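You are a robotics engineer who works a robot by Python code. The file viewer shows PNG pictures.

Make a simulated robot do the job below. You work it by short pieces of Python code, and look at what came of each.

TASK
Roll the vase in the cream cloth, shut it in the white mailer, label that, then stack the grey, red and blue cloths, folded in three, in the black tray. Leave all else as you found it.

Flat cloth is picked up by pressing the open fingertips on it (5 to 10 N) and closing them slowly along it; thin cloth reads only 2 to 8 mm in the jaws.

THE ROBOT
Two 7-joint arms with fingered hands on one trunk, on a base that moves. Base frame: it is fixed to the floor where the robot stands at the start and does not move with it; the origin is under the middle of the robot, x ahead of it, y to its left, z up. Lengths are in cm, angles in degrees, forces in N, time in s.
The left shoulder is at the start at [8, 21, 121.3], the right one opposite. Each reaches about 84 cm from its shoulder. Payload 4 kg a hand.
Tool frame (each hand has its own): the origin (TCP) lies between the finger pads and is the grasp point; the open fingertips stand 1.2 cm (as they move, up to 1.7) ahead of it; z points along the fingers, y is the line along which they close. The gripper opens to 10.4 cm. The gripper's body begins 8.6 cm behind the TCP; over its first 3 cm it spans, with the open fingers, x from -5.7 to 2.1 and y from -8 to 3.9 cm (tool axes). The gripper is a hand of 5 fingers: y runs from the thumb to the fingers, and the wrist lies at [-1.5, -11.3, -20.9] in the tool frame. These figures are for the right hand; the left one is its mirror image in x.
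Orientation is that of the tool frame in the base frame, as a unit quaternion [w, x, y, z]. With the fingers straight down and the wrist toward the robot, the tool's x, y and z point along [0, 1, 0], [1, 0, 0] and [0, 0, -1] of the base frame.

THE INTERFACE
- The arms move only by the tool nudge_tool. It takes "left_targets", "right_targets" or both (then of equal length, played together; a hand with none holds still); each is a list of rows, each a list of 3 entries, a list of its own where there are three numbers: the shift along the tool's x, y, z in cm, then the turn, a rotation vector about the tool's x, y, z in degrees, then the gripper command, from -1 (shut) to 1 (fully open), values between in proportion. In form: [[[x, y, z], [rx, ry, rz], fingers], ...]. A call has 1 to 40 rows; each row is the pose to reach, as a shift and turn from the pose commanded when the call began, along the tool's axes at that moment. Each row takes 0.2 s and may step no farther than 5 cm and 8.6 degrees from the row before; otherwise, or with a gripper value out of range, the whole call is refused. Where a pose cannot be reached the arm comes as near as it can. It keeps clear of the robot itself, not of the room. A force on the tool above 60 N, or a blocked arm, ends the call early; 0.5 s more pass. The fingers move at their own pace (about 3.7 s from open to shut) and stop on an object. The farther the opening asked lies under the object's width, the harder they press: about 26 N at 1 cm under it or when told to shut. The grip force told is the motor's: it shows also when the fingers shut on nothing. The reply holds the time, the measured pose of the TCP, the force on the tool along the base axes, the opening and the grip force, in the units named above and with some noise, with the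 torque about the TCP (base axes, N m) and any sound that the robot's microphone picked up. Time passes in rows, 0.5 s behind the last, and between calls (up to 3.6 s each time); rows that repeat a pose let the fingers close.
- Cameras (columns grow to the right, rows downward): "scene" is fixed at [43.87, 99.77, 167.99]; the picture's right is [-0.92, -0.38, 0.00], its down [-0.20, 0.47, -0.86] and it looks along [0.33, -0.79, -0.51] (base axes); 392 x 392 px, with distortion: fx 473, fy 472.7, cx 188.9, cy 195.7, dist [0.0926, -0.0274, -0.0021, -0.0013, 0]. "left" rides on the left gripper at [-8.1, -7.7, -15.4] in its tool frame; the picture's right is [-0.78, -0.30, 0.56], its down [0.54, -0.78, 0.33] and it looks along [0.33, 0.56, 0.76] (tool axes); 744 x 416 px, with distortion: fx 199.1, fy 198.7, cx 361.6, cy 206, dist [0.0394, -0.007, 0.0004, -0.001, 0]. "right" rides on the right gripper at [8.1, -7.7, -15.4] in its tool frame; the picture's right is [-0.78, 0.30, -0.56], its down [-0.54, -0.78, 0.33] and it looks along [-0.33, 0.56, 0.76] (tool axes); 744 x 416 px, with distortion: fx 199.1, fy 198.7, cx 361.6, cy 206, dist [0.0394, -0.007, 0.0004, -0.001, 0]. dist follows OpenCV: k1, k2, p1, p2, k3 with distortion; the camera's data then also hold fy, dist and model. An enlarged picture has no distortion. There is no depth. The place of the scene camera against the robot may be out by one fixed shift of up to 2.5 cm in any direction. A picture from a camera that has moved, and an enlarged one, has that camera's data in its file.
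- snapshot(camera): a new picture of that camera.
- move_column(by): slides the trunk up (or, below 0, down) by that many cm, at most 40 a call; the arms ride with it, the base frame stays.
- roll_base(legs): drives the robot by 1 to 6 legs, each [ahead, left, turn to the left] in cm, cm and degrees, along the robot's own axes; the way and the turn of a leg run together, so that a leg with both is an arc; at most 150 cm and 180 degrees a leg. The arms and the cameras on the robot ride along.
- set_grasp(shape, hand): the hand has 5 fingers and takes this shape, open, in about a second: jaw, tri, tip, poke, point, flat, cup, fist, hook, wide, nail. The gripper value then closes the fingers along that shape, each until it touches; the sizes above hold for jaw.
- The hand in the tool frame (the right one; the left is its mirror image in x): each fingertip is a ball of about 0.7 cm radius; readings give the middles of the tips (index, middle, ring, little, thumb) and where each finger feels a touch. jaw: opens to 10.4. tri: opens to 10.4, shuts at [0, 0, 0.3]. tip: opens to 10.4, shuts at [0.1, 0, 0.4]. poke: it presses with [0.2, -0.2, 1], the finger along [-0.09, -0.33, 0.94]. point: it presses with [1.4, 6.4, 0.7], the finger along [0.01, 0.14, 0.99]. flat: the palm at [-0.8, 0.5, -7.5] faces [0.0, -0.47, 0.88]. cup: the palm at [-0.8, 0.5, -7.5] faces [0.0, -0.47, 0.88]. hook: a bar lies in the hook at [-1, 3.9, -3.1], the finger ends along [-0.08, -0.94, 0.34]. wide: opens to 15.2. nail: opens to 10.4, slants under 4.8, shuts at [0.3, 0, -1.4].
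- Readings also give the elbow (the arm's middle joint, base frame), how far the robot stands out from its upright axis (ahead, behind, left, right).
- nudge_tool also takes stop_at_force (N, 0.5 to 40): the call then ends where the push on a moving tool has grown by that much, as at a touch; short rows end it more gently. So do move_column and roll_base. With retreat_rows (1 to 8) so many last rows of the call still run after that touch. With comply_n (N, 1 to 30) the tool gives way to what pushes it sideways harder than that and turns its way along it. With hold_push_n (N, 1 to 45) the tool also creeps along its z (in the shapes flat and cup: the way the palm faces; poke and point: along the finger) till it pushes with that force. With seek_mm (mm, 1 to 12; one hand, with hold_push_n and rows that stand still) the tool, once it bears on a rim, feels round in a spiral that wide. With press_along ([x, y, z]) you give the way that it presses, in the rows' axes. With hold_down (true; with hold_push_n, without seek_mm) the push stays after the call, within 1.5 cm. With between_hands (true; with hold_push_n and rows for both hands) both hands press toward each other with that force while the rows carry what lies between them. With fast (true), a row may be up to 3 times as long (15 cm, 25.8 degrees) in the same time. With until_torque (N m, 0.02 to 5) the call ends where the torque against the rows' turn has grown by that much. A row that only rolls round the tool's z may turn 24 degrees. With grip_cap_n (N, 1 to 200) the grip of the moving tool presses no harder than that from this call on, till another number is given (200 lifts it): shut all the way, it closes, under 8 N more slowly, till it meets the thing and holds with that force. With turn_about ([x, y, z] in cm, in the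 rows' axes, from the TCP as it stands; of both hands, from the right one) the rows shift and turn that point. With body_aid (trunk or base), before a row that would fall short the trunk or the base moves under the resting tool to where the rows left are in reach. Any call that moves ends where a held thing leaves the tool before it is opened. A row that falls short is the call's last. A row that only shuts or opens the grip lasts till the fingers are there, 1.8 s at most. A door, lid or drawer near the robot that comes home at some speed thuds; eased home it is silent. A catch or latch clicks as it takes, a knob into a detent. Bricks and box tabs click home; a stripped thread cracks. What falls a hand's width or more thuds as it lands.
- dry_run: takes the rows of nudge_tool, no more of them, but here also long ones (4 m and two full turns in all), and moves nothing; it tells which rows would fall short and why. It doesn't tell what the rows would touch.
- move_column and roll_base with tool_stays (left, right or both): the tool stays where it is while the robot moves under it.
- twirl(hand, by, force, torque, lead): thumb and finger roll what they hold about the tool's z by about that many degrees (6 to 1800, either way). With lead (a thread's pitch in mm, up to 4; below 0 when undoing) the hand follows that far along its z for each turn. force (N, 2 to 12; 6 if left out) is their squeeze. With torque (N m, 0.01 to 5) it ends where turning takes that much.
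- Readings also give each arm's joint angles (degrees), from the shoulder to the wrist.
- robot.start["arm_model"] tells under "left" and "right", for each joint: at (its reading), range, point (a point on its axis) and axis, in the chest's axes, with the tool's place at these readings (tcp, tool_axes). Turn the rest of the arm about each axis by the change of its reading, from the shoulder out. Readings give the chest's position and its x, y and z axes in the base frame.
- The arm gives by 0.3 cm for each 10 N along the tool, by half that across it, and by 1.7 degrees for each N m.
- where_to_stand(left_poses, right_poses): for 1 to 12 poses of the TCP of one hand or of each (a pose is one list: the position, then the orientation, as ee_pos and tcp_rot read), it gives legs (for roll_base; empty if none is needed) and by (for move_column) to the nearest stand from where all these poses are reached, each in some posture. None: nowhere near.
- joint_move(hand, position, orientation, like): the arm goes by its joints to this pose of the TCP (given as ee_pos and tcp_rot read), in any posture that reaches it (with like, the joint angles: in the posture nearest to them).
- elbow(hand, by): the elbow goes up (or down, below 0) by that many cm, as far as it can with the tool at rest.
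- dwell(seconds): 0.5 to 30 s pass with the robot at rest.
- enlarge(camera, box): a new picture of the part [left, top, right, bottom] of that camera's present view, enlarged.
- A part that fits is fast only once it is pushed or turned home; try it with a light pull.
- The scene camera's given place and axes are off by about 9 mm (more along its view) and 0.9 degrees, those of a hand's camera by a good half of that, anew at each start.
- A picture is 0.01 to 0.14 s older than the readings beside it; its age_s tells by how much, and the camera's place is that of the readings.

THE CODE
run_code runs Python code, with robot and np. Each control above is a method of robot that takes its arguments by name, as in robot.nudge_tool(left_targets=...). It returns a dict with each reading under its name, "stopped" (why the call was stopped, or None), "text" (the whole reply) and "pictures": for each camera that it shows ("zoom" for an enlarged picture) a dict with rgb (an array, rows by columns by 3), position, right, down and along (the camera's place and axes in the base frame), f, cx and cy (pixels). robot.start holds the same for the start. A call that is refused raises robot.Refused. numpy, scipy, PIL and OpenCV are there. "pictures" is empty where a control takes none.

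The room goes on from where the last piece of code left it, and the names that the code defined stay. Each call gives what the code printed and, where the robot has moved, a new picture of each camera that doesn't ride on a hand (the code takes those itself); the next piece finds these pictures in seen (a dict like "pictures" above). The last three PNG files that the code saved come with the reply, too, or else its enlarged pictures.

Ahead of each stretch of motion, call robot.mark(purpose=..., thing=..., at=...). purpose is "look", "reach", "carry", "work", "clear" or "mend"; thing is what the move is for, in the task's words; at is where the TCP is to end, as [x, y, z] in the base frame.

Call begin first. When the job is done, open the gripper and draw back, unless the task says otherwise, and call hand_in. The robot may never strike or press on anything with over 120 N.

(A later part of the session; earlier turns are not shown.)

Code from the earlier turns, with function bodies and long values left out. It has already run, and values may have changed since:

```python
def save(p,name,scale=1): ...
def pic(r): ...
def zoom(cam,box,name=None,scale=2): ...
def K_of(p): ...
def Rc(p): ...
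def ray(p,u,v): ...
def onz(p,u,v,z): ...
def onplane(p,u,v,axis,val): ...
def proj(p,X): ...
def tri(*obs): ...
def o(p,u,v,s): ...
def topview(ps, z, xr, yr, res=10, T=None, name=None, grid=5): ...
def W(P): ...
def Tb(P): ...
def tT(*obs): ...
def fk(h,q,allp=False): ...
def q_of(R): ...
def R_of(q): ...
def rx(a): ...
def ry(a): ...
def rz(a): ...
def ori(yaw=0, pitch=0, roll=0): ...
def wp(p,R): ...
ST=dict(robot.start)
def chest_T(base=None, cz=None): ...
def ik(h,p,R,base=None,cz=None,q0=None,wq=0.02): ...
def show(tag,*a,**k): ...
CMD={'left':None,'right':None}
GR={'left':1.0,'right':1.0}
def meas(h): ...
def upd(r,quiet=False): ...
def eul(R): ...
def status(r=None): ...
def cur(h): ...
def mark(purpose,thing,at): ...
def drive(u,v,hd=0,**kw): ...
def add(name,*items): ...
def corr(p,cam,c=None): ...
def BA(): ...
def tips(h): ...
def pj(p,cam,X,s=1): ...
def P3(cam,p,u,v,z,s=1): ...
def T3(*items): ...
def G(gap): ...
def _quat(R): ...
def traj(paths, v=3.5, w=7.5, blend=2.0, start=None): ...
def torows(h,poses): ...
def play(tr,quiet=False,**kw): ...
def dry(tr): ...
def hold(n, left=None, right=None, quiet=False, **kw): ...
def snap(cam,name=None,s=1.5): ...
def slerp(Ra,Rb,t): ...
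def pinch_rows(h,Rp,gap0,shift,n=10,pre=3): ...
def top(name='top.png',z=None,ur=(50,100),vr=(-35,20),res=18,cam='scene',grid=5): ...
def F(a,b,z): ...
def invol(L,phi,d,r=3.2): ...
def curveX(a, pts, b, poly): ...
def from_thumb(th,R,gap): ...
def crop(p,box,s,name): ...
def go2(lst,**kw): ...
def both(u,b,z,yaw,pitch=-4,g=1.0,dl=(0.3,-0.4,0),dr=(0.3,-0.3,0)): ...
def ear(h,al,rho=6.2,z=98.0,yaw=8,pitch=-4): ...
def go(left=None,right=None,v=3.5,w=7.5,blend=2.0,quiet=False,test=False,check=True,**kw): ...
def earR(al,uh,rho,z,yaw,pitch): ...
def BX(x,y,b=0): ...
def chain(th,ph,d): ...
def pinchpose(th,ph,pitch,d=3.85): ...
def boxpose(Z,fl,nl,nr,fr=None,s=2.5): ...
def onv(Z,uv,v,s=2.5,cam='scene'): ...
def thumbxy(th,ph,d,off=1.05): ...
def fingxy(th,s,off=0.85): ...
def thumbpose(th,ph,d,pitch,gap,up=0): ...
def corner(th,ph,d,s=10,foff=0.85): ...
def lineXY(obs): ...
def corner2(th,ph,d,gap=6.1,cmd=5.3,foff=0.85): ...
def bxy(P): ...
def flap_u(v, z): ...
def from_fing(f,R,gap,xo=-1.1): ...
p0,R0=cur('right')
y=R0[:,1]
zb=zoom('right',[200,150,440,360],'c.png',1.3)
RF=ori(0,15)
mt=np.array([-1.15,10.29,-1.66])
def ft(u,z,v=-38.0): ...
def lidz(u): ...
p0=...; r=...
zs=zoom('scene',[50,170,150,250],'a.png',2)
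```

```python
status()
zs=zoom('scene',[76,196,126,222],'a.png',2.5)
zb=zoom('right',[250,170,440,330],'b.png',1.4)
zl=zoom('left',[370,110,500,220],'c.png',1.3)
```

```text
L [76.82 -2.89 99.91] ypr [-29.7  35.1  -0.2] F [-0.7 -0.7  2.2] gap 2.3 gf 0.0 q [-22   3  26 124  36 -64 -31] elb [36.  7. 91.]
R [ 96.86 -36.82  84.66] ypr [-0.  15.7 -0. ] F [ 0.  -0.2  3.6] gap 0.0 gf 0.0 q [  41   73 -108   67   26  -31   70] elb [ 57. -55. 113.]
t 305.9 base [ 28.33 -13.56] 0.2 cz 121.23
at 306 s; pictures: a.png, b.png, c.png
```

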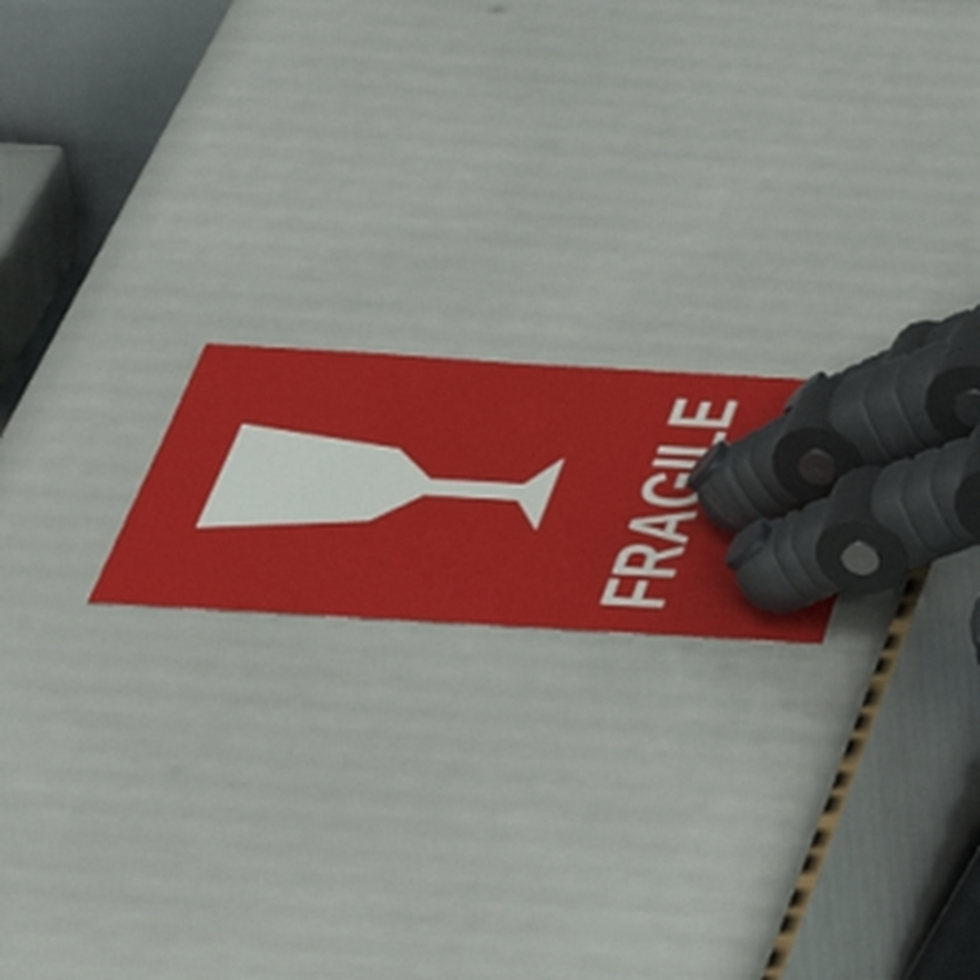

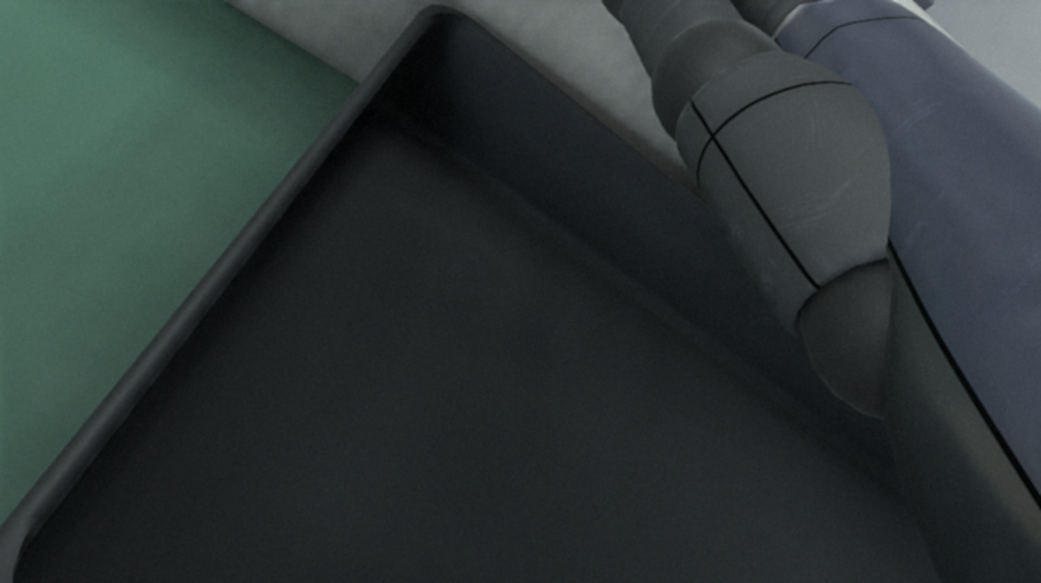

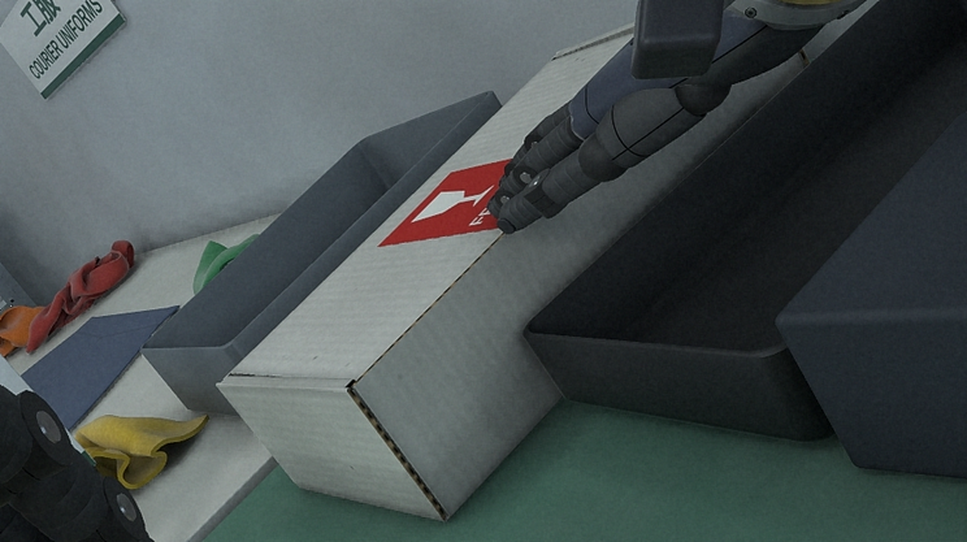

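```python
p0,R0=cur('right')
mark('clear','label',p0+[-3,3,10])
go(right=[(p0+[0,0,3],None,None),(p0+[-3,3,11],ori(8,20),None)],v=2.5,quiet=True)
r=robot.elbow(hand='right',by=-14); upd(r)
r=robot.set_grasp(shape='jaw',hand='right'); upd(r,quiet=True); GR['right']=1.0; CMD['right']=None
zs=zoom('scene',[35,305,115,385],'a.png',2.5)
pl=snap('left','b.png',1.5)
pr=snap('right','c.png',1.5)
```

```text
L [76.83 -2.9  99.92] ypr [-29.7  35.1  -0.2] F [ 0.2 -0.8  0.4] gap 2.3 gf 0.2 q [-22   3  26 124  36 -64 -31] elb [36.  7. 91.]
R [ 93.81 -33.82  95.4 ] ypr [ 8.  19.8  0.1] F [ 0.3  0.2 -0.5] gap 0.0 gf 0.1 q [ 48  58 -76  87  30 -49  32] elb [ 52. -54. 105.]
t 309.0 base [ 28.33 -13.56] 0.2 cz 121.23
at 310 s; pictures: scene, a.png, b.png, c.png
```

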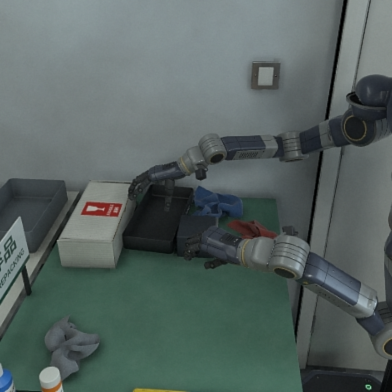

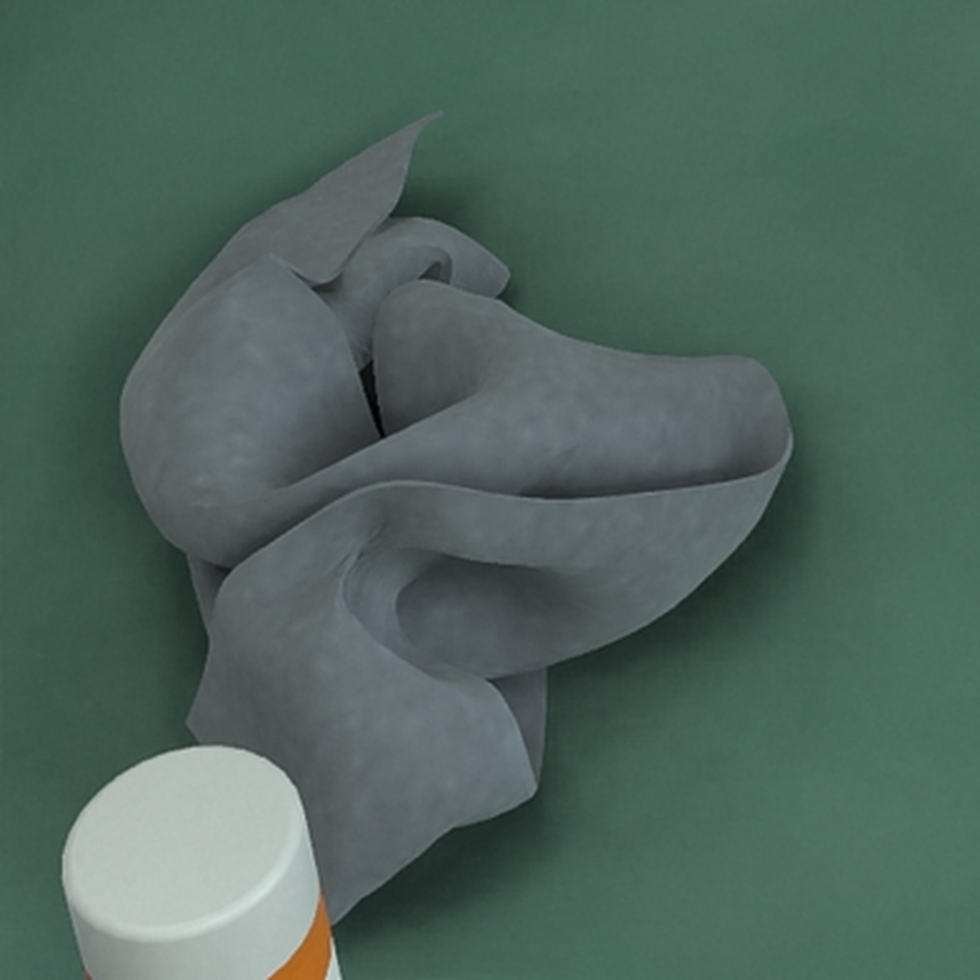

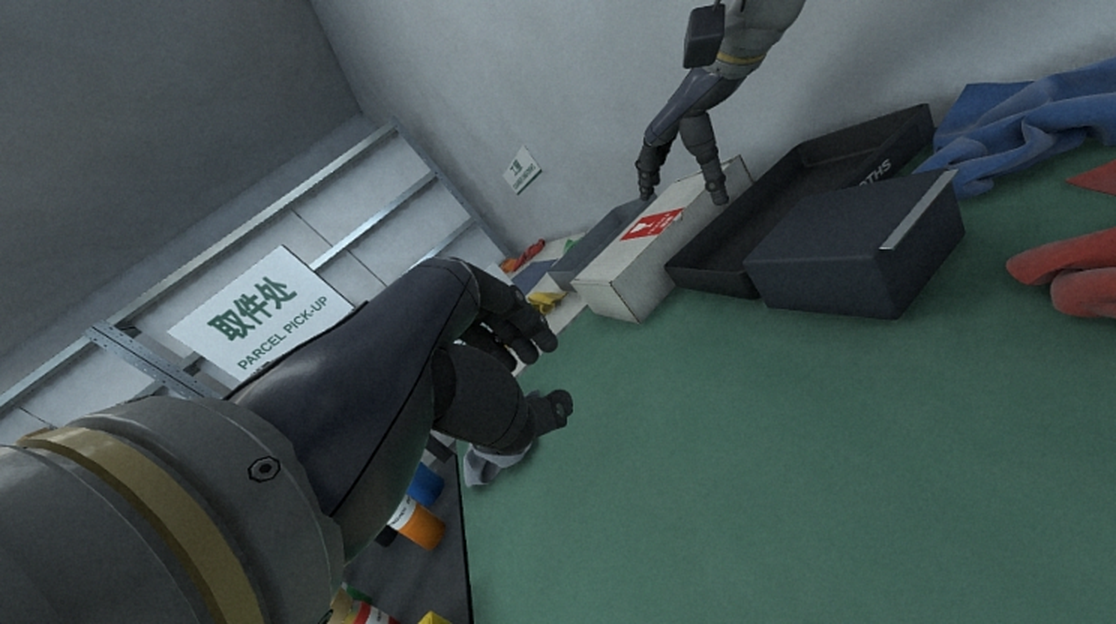

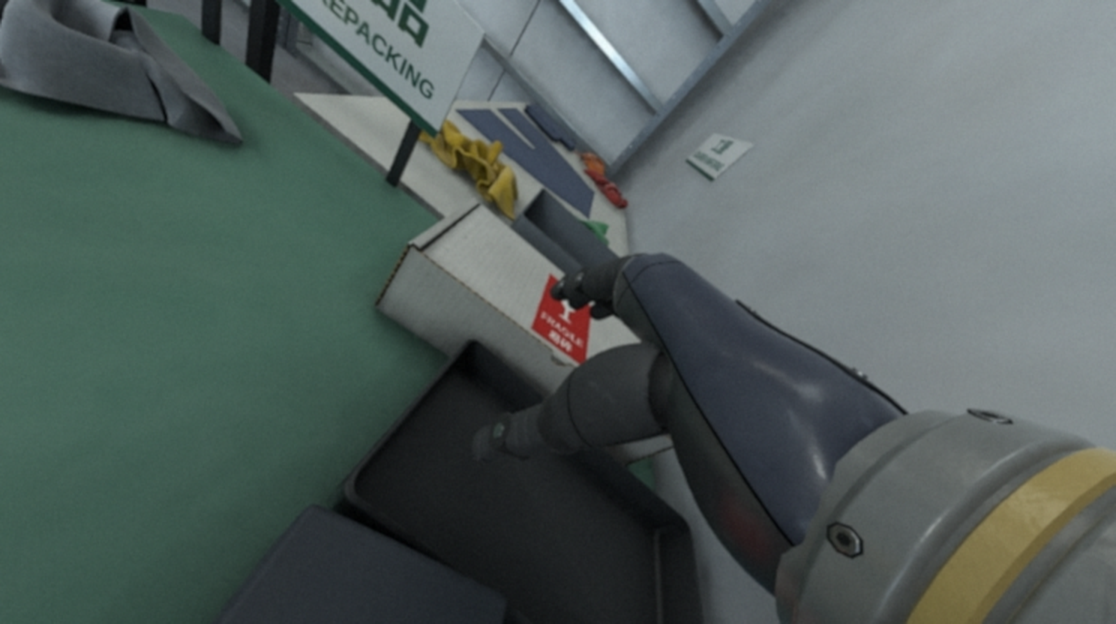

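```python
CMD['left']=CMD['right']=None
print(P3('scene',zs,440,113,81.5,2.5).round(1),P3('scene',zs,790,440,82,2.5).round(1),P3('scene',zs,535,790,82,2.5).round(1))
print(T3(('scene',zs,440,113,2.5),('right',pr,243,141,1.5)))
mark('reach','grey cloth',[100,-2,95])
r=go(left=[(np.array([94,1,98.]),ori(-5,8),G(5))],right=[(np.array([88,-24,99.]),ori(25,15),G(5))],v=3.5)
pl=snap('left','a.png',1.5); pr=snap('right','b.png',1.5)
```

```text
[109.1  -1.4  81.5] [99.7  6.9 82. ] [102.1  15.2  82. ]
(array([109.26,  -1.34,  81.81]), [0.25, 0.25])
  > left joints allow a turn about the tool's z of: [100.0, -110.0]
  > right joints allow a turn about the tool's z of: [160.0, -170.0]
L [93.94  1.12 97.97] ypr [-5.   8.   0.1] F [-0.6 -0.3 -0.2] gap 4.82 gf 0.0 q [-18  46  20  80  -9 -78  -9] elb [56.  1. 99.]
R [ 87.97 -24.01  98.99] ypr [24.8 15.2  0.1] F [0.7 0.2 0.1] gap 4.98 gf 0.0 q [ 44  64 -76  96  44 -56  25] elb [ 55. -54. 108.]
t 312.6 base [ 28.33 -13.56] 0.2 cz 121.38
at 313 s; pictures: scene, a.png, b.png
```

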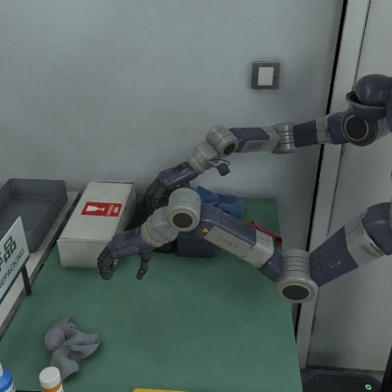

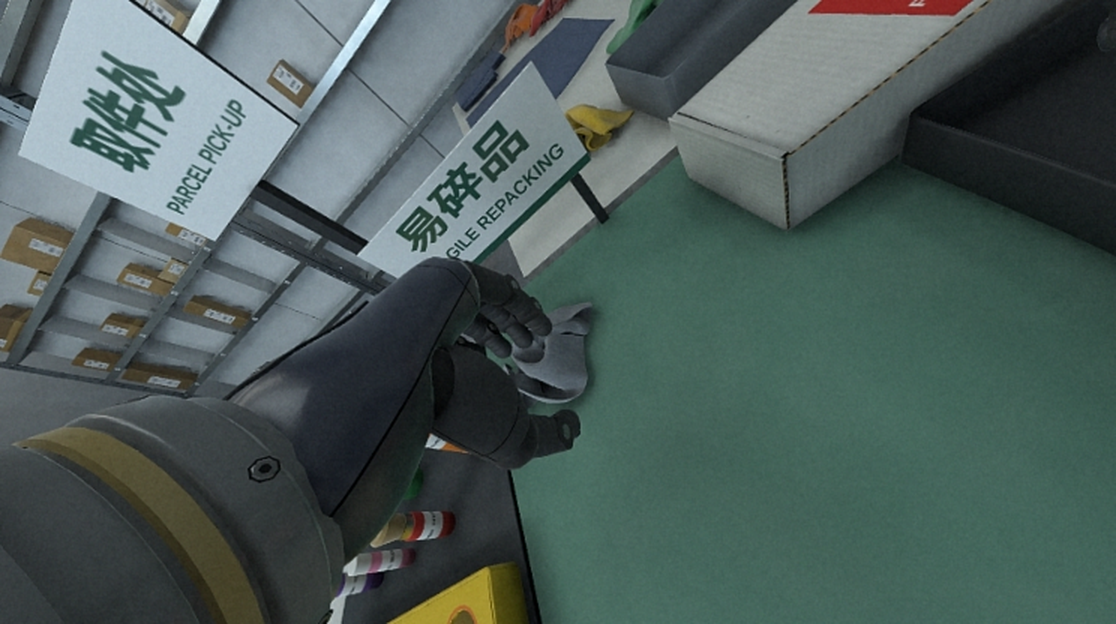

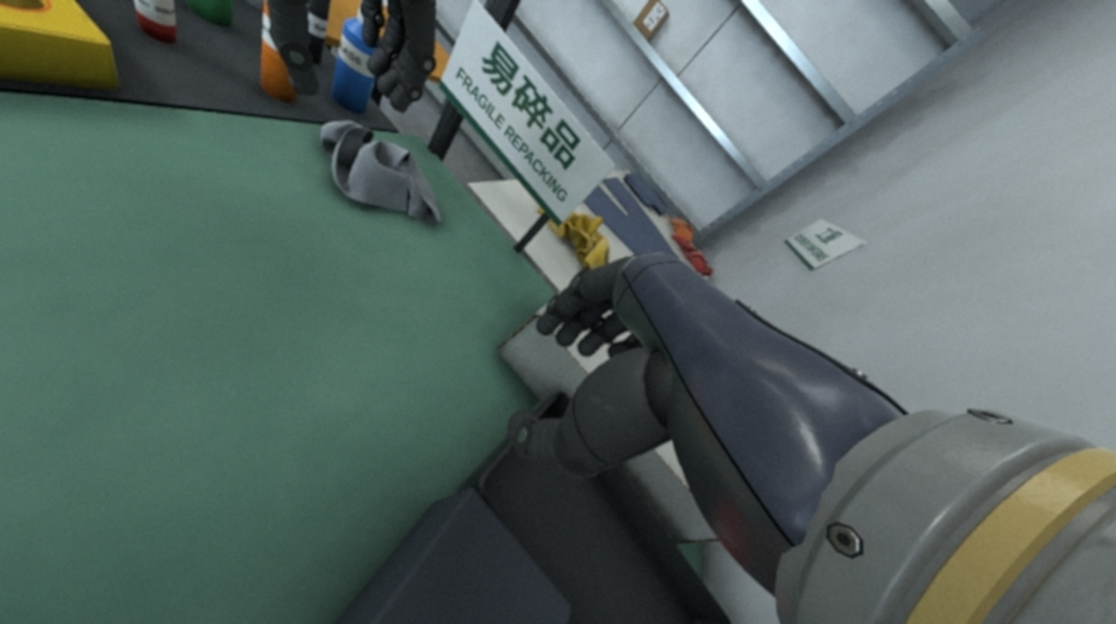

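```python
mark('reach','grey cloth',[88,-24,99])
r=robot.elbow(hand='right',by=-14); upd(r); print([l for l in r['text'].split('\n') if 'elbow' in l])
za=zoom('left',[320,185,420,280],'a.png',1.5)
zb=zoom('right',[200,70,310,160],'b.png',1.5)
zs=zoom('scene',[38,310,88,350],'c.png',2.2)
```

```text
L [93.93  1.19 97.96] ypr [-5.   8.  -0.1] F [-1.  -1.3 -1. ] gap 4.82 gf 0.0 q [-18  46  20  80  -9 -78  -9] elb [56.  1. 99.]
R [ 87.95 -23.9   98.97] ypr [24.9 15.2  0. ] F [1.4 0.5 0.1] gap 4.98 gf 0.2 q [  2  34  -8  96  20 -79 -13] elb [ 52. -35.  96.]
t 314.6 base [ 28.33 -13.56] 0.2 cz 121.33
['left_elbow: [52.9, 17.6, 99.3]', 'right_elbow: [60.1, -18.0, 95.5]']
at 315 s; pictures: scene, a.png, b.png, c.png
```

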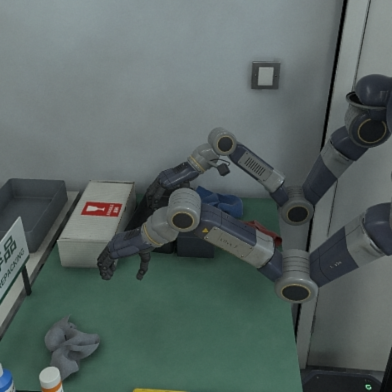

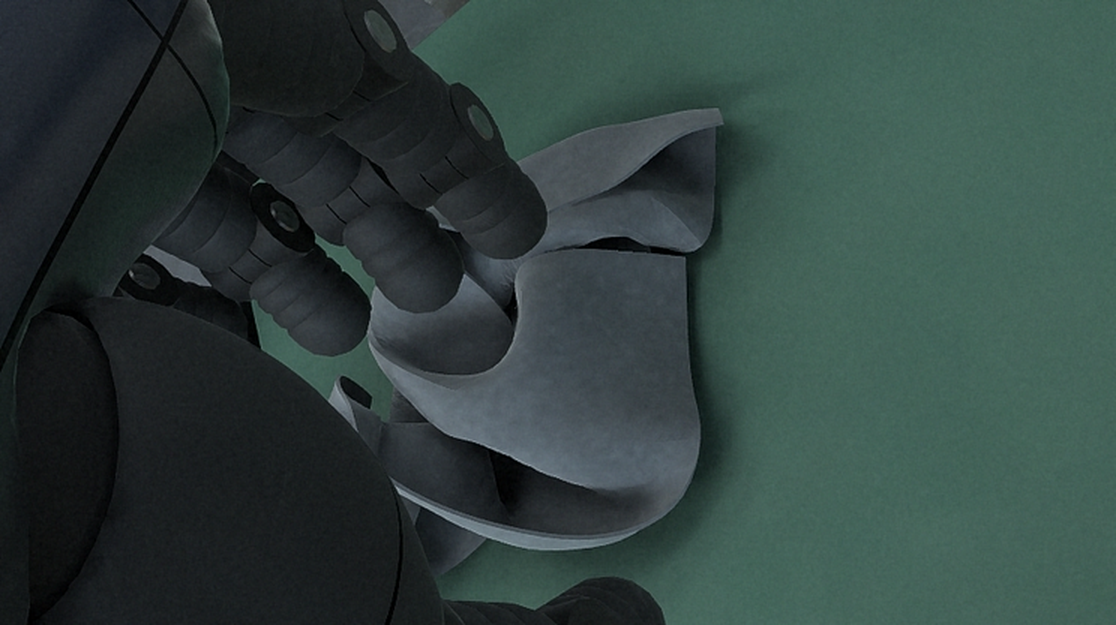

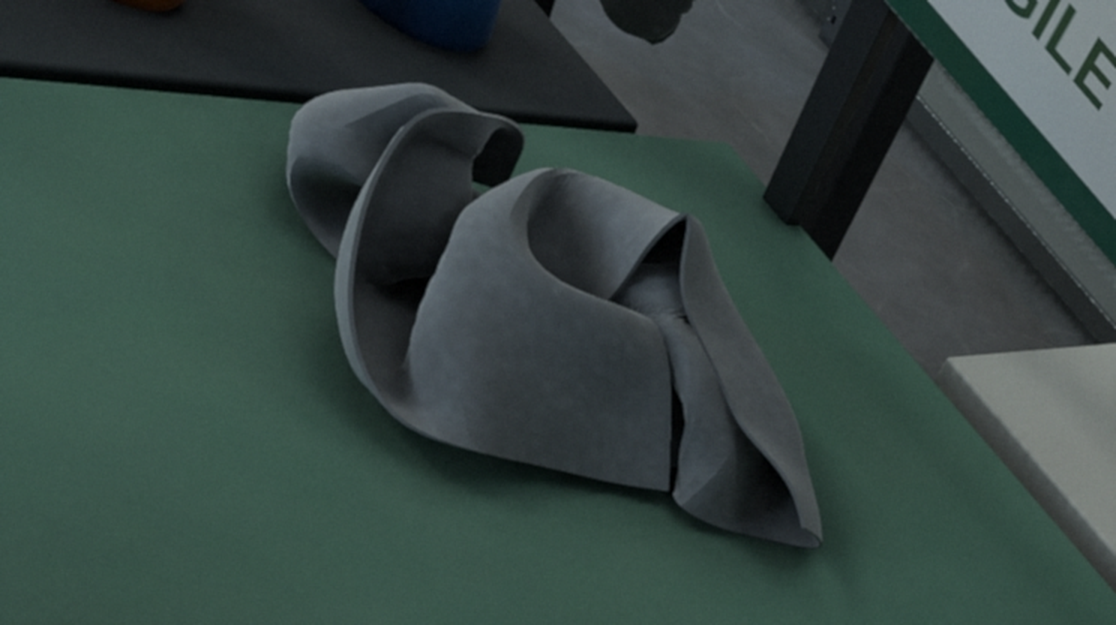

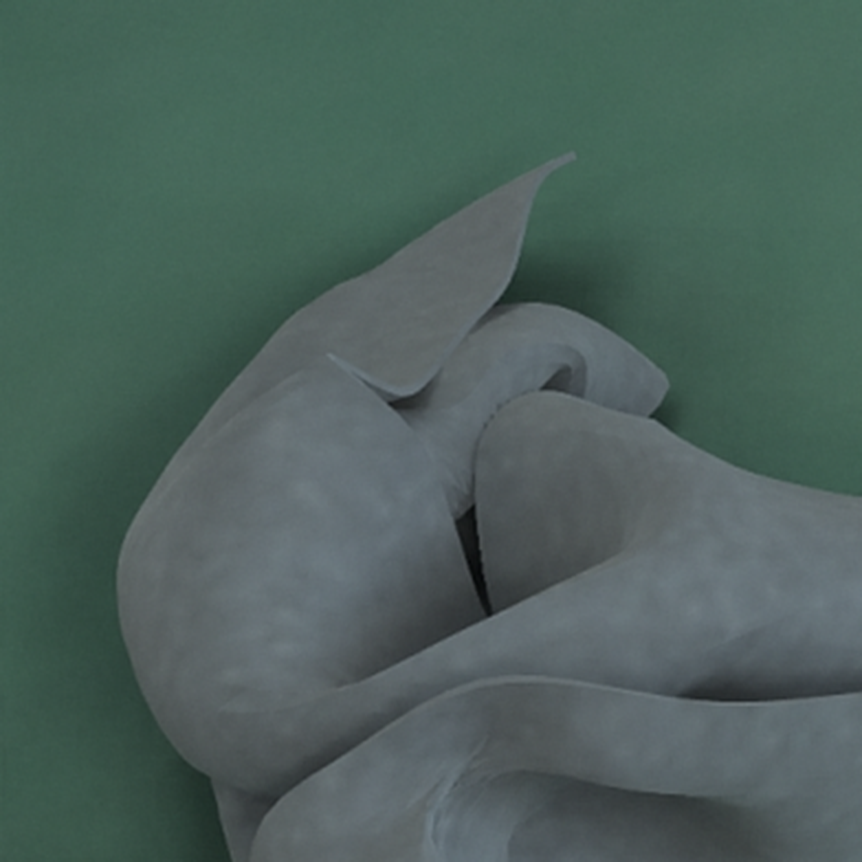

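```python
def t2(a,b,s1=1.5,s2=1.5): 
    X,e=T3(('left',za,*a,s1),('right',zb,*b,s2)); return X.round(2),e
print('K',t2((686,257),(668,490)))
print('A',t2((722,124),(820,543)))
print('edge top',t2((530,255),(664,330)))
print('B',t2((697,250),(675,497)))
print('hem bend',t2((690,480),(410,425)))
print('ridge',t2((372,335),(553,170)))
print('peak',T3(('scene',zs,331,354,2.2),('right',zb,685,215,1.5)))
print('edge top s',T3(('scene',zs,520,393,2.2),('right',zb,660,322,1.5)))
print(Tb(corr(za,'left')['position']).round(1),Tb(corr(zb,'right')['position']).round(1))
im=top('a.png',82.5,(94,118),(-6,22),0.035,'scene')
```

```text
K (array([106.63,   2.49,  81.13]), [0.11, 0.11])
A (array([109.92,  -0.64,  81.43]), [0.12, 0.12])
edge top (array([107.72,   5.8 ,  84.29]), [0.08, 0.08])
B (array([106.45,   2.03,  81.34]), [0.11, 0.11])
hem bend (array([99.93,  5.05, 81.96]), [0.27, 0.27])
ridge (array([107.99,  11.35,  85.09]), [0.35, 0.35])
peak (array([108.76,   7.65,  86.89]), [0.01, 0.01])
edge top s (array([107.22,   5.83,  84.55]), [0.12, 0.12])
[ 83.8  -6.2 112.5] [ 74.6 -21.1 111.7]
at 315 s; pictures: none, as the robot has not moved
```

```python
mark('reach','grey cloth',[106,0,88])
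r=drive(37,-15,0)
r=go(left=[(np.array([104,-0.5,89.]),ori(-8,16),G(4))],v=3)
za=zoom('left',[300,190,440,320],'a.png',1.5)
zb=zoom('right',[150,50,300,170],'b.png',1.5)
```

```text
L [102.63  -0.61  98.03] ypr [-5.2  8.  -0. ] F [ 0.5 -0.6  0. ] gap 4.84 gf 0.1 q [-18  46  20  80  -9 -79  -9] elb [64. -1. 99.]
R [ 96.53 -25.67  99.04] ypr [24.7 15.3  0.1] F [ 0.9  0.  -0.4] gap 4.98 gf 0.0 q [  3  34  -8  96  20 -79 -13] elb [ 60. -37.  96.]
t 316.4 base [ 37.03 -15.04] 0.1 cz 121.33
  > left joints allow a turn about the tool's z of: [100.0, -120.0]
L [104.01  -0.51  89.08] ypr [-8.  15.9  0.2] F [ 0.3 -0.6  0. ] gap 4.0 gf 0.2 q [-17  34  21  75  -1 -56 -14] elb [59.  1. 95.]
R [ 96.54 -25.66  99.  ] ypr [24.7 15.2  0.1] F [ 0.8  0.1 -0.7] gap 4.98 gf 0.2 q [  3  34  -8  96  20 -79 -13] elb [ 60. -37.  96.]
t 318.6 base [ 37.02 -15.04] 0.1 cz 121.33
at 319 s; pictures: scene, a.png, b.png
```

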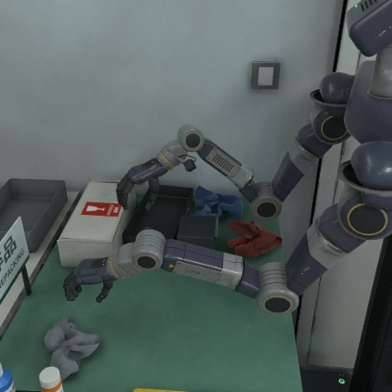

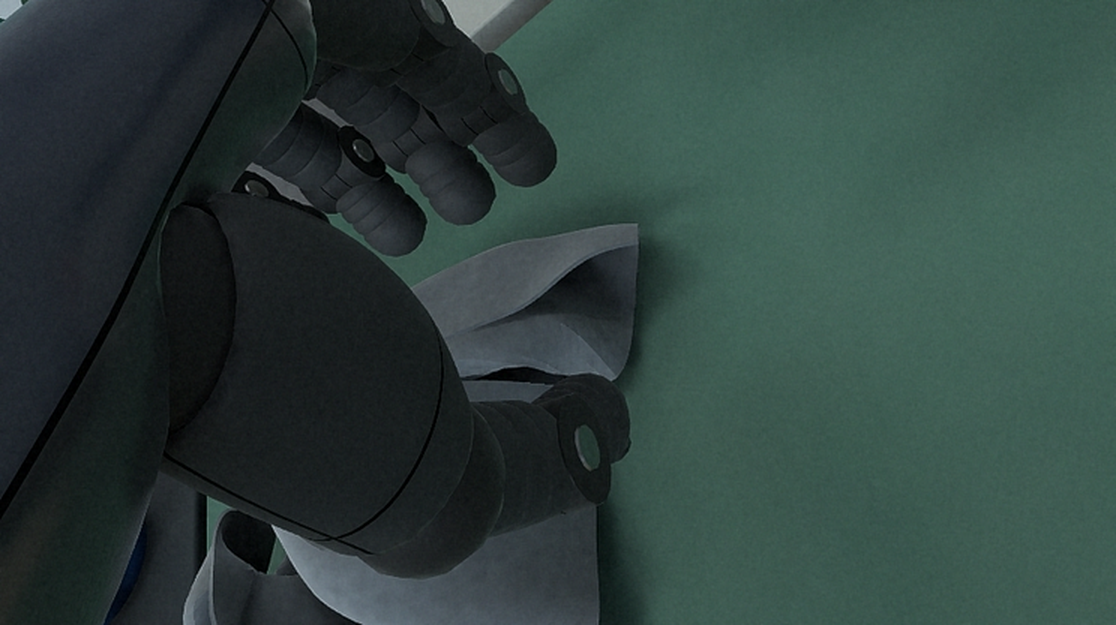

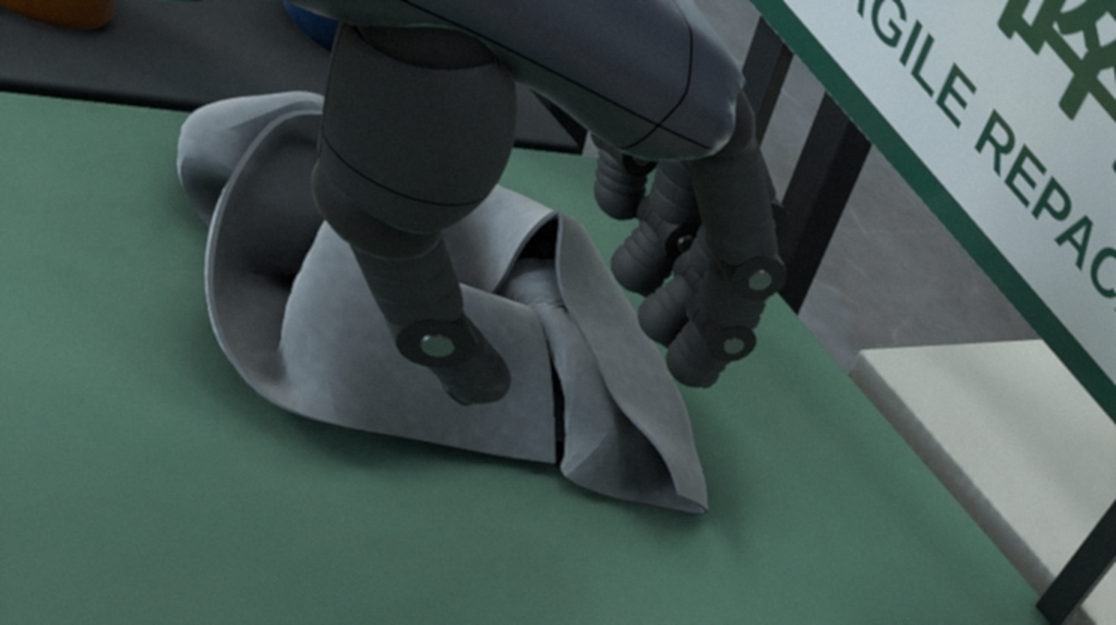

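```python
print(t2((637,244),(707,511)))
Rg=ori(-10,3); pg=np.array([109.8,0.7,81.8])
mark('reach','grey cloth',pg)
r=go(left=[(pg+[-0.6,0,4.5],Rg,G(3.8)),(pg,None,None)],v=[2.5,1.2],blend=1.5,quiet=True)
print(tips('left').round(2))
r=play({'left':pinch_rows('left',Rg,3.8,[0,0,0],n=9,pre=3)},hold_push_n=4,grip_cap_n=200)
print(tips('left').round(2))
za=zoom('left',[300,190,440,320],'a.png',1.5)
zb=zoom('right',[150,50,300,170],'b.png',1.5)
```

```text
(array([110.89,  -0.14,  80.43]), [0.15, 0.15])
[[112.43  -0.44  81.51]
 [112.66   1.29  81.51]
 [113.04   3.    81.89]
 [113.43   4.36  83.09]
 [107.22   1.11  81.26]]
  > left joints allow a turn about the tool's z of: [30.0, -60.0]
L [109.98   0.73  81.08] ypr [-9.9  3.3  0.1] F [ 0.9 -1.   3.7] gap 0.36 gf 26.2 q [ -8  53  19  34  -4 -47 -18] elb [ 68.   2. 102.]
R [ 96.53 -25.66  99.01] ypr [24.7 15.2  0.1] F [ 0.7  0.3 -0.5] gap 4.98 gf 0.0 q [  3  34  -8  96  19 -79 -13] elb [ 60. -37.  96.]
t 326.8 base [ 37.02 -15.04] 0.1 cz 121.33
[[110.56  -0.26  80.8 ]
 [110.93   1.64  80.92]
 [110.82   3.24  81.11]
 [111.32   4.84  82.24]
 [110.1    0.62  81.23]]
at 327 s; pictures: scene, a.png, b.png
```

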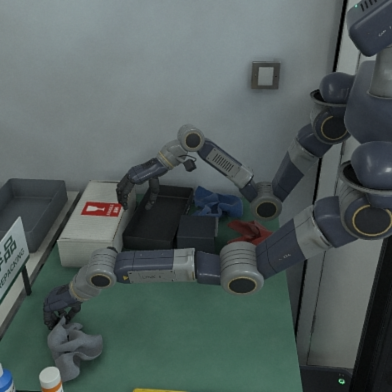

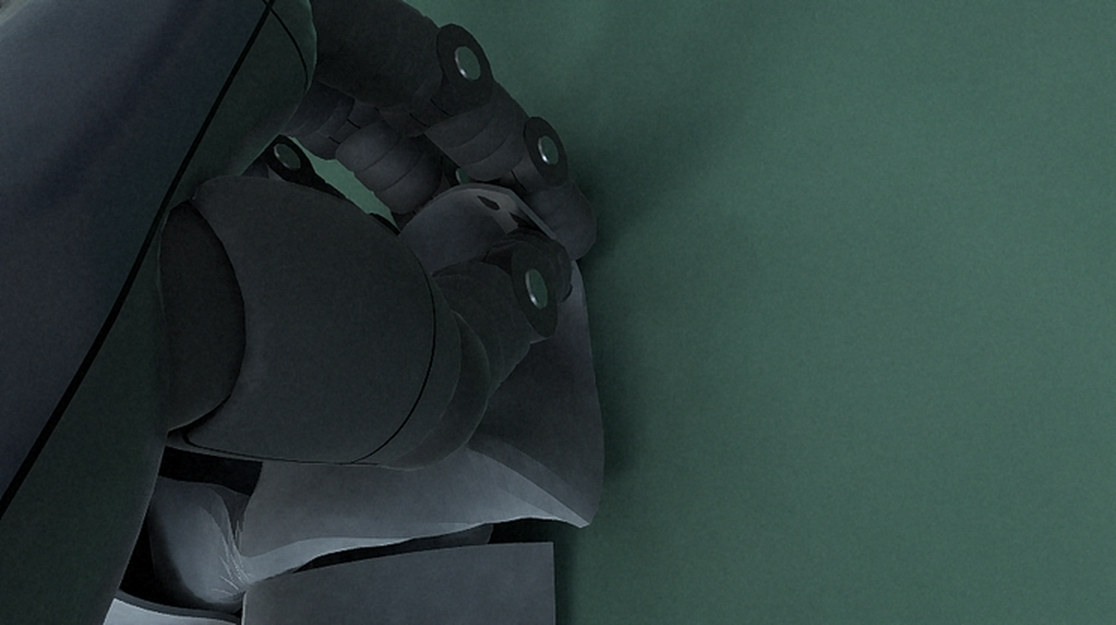

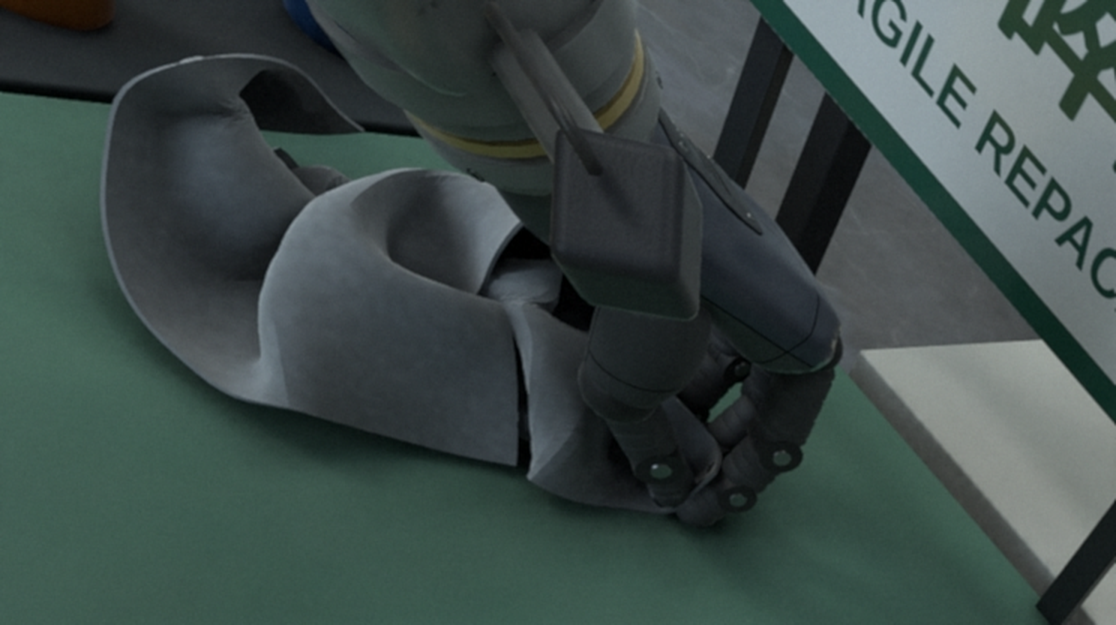

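```python
mark('carry','grey cloth',[97,-3,119])
CMD['right']=None
r=go(left=[(np.array([109,1.5,90.]),ori(-10,8),None),(np.array([103,1,105.]),ori(-15,20),None),(np.array([97,-2,119.]),ori(-20,32),None)],
     right=[(np.array([94,-25,99.]),None,None),(np.array([90,-22,99.]),ori(30,25),None),(np.array([86,-20,99.]),ori(33,35),None)],v=[1.8,2.8,2.8])
zs=zoom('scene',[40,130,240,330],'a.png',2.3)
pr=snap('right','b.png',1.5); pl=snap('left','c.png',1.5)
```

```text
> left joints allow a turn about the tool's z of: [170.0, -160.0]
  > right joints allow a turn about the tool's z of: [260.0, -250.0]
L [ 97.06  -2.01 118.83] ypr [-20.1  31.4  -0.1] F [2.1 0.6 0.3] gap 0.17 gf 26.0 q [-14  56  18 103  10 -94 -19] elb [ 68.  -0. 103.]
R [ 86.01 -19.98  98.97] ypr [32.8 35.2 -0.2] F [ 1.2 -0.7  0.4] gap 4.98 gf 0.1 q [  2   4  -9 120  29 -57 -24] elb [ 45. -36.  91.]
t 331.1 base [ 37.02 -15.04] 0.1 cz 121.32
at 332 s; pictures: scene, a.png, b.png, c.png
```

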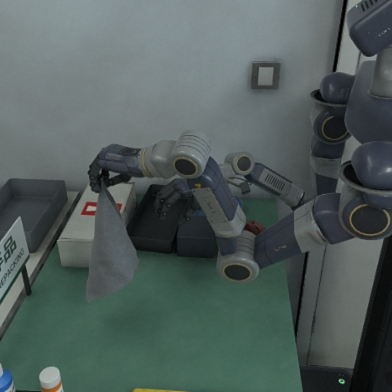

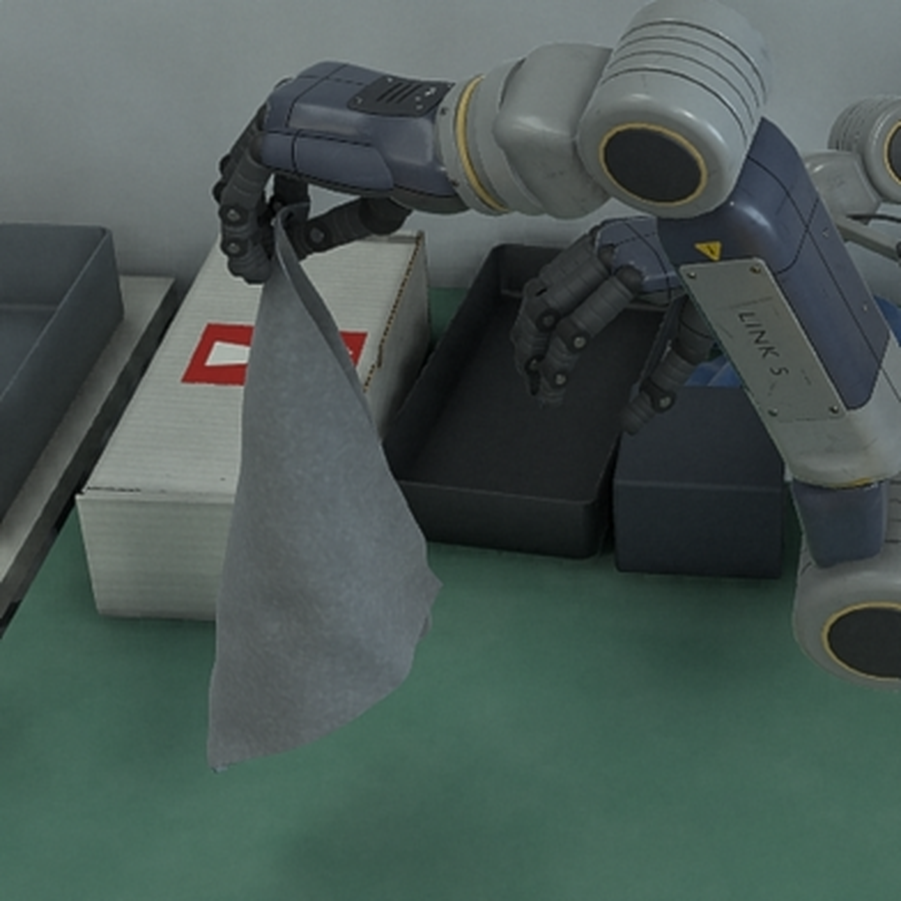

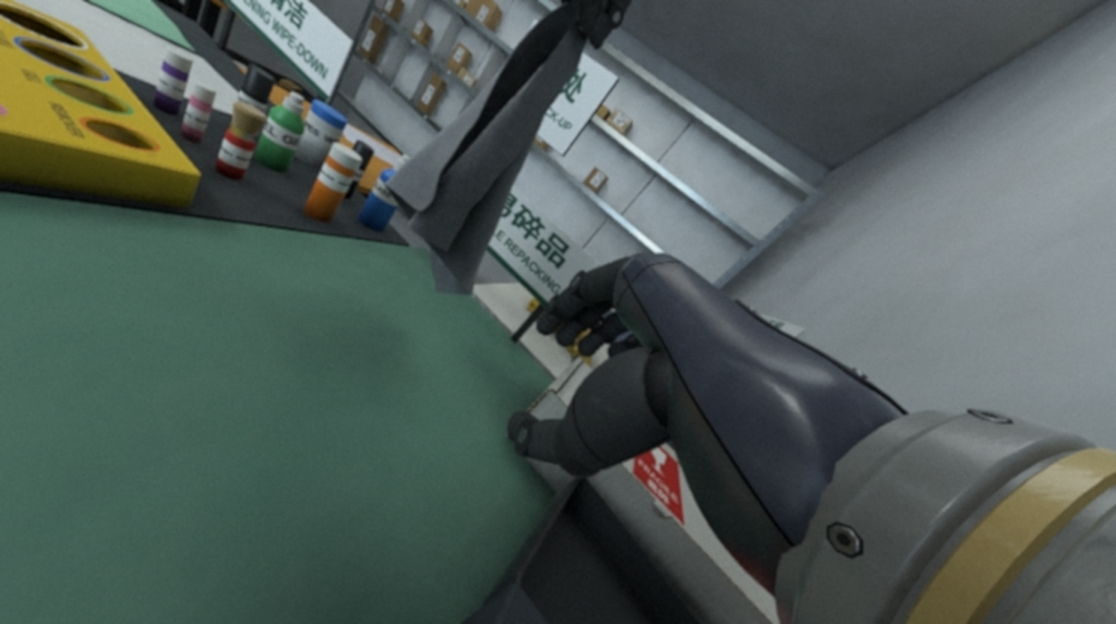

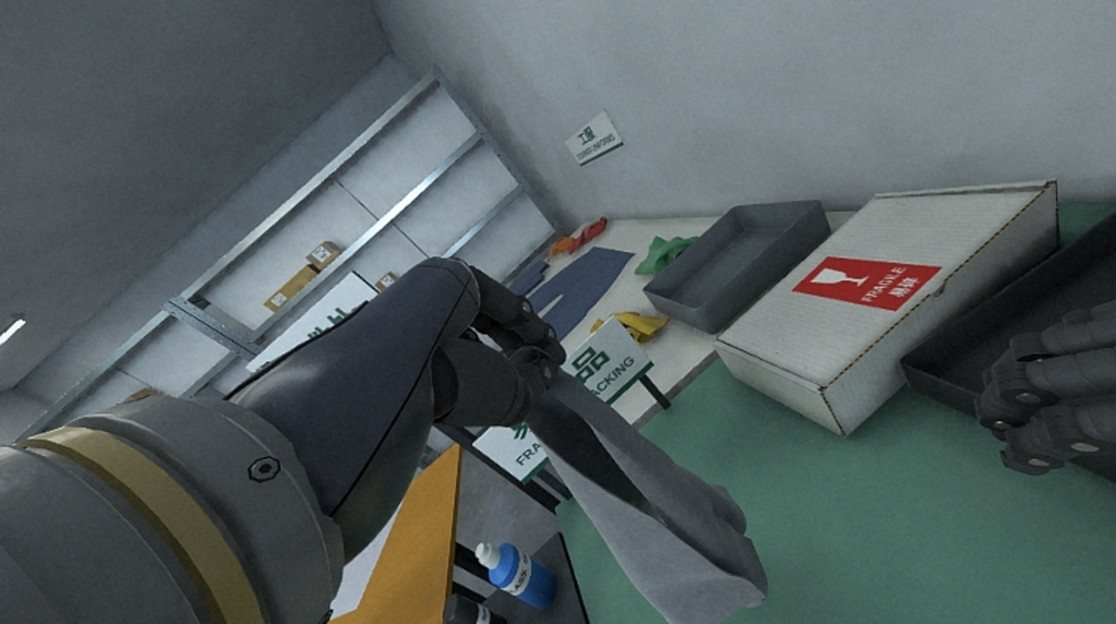

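```python
zs=zoom('scene',[75,225,155,305],'a.png',2.3)
zb=zoom('right',[230,70,370,210],'b.png',1.5)
za=zoom('left',[390,290,540,416],'c.png',1.5)
```

```text
at 334 s; pictures: a.png, b.png, c.png
```

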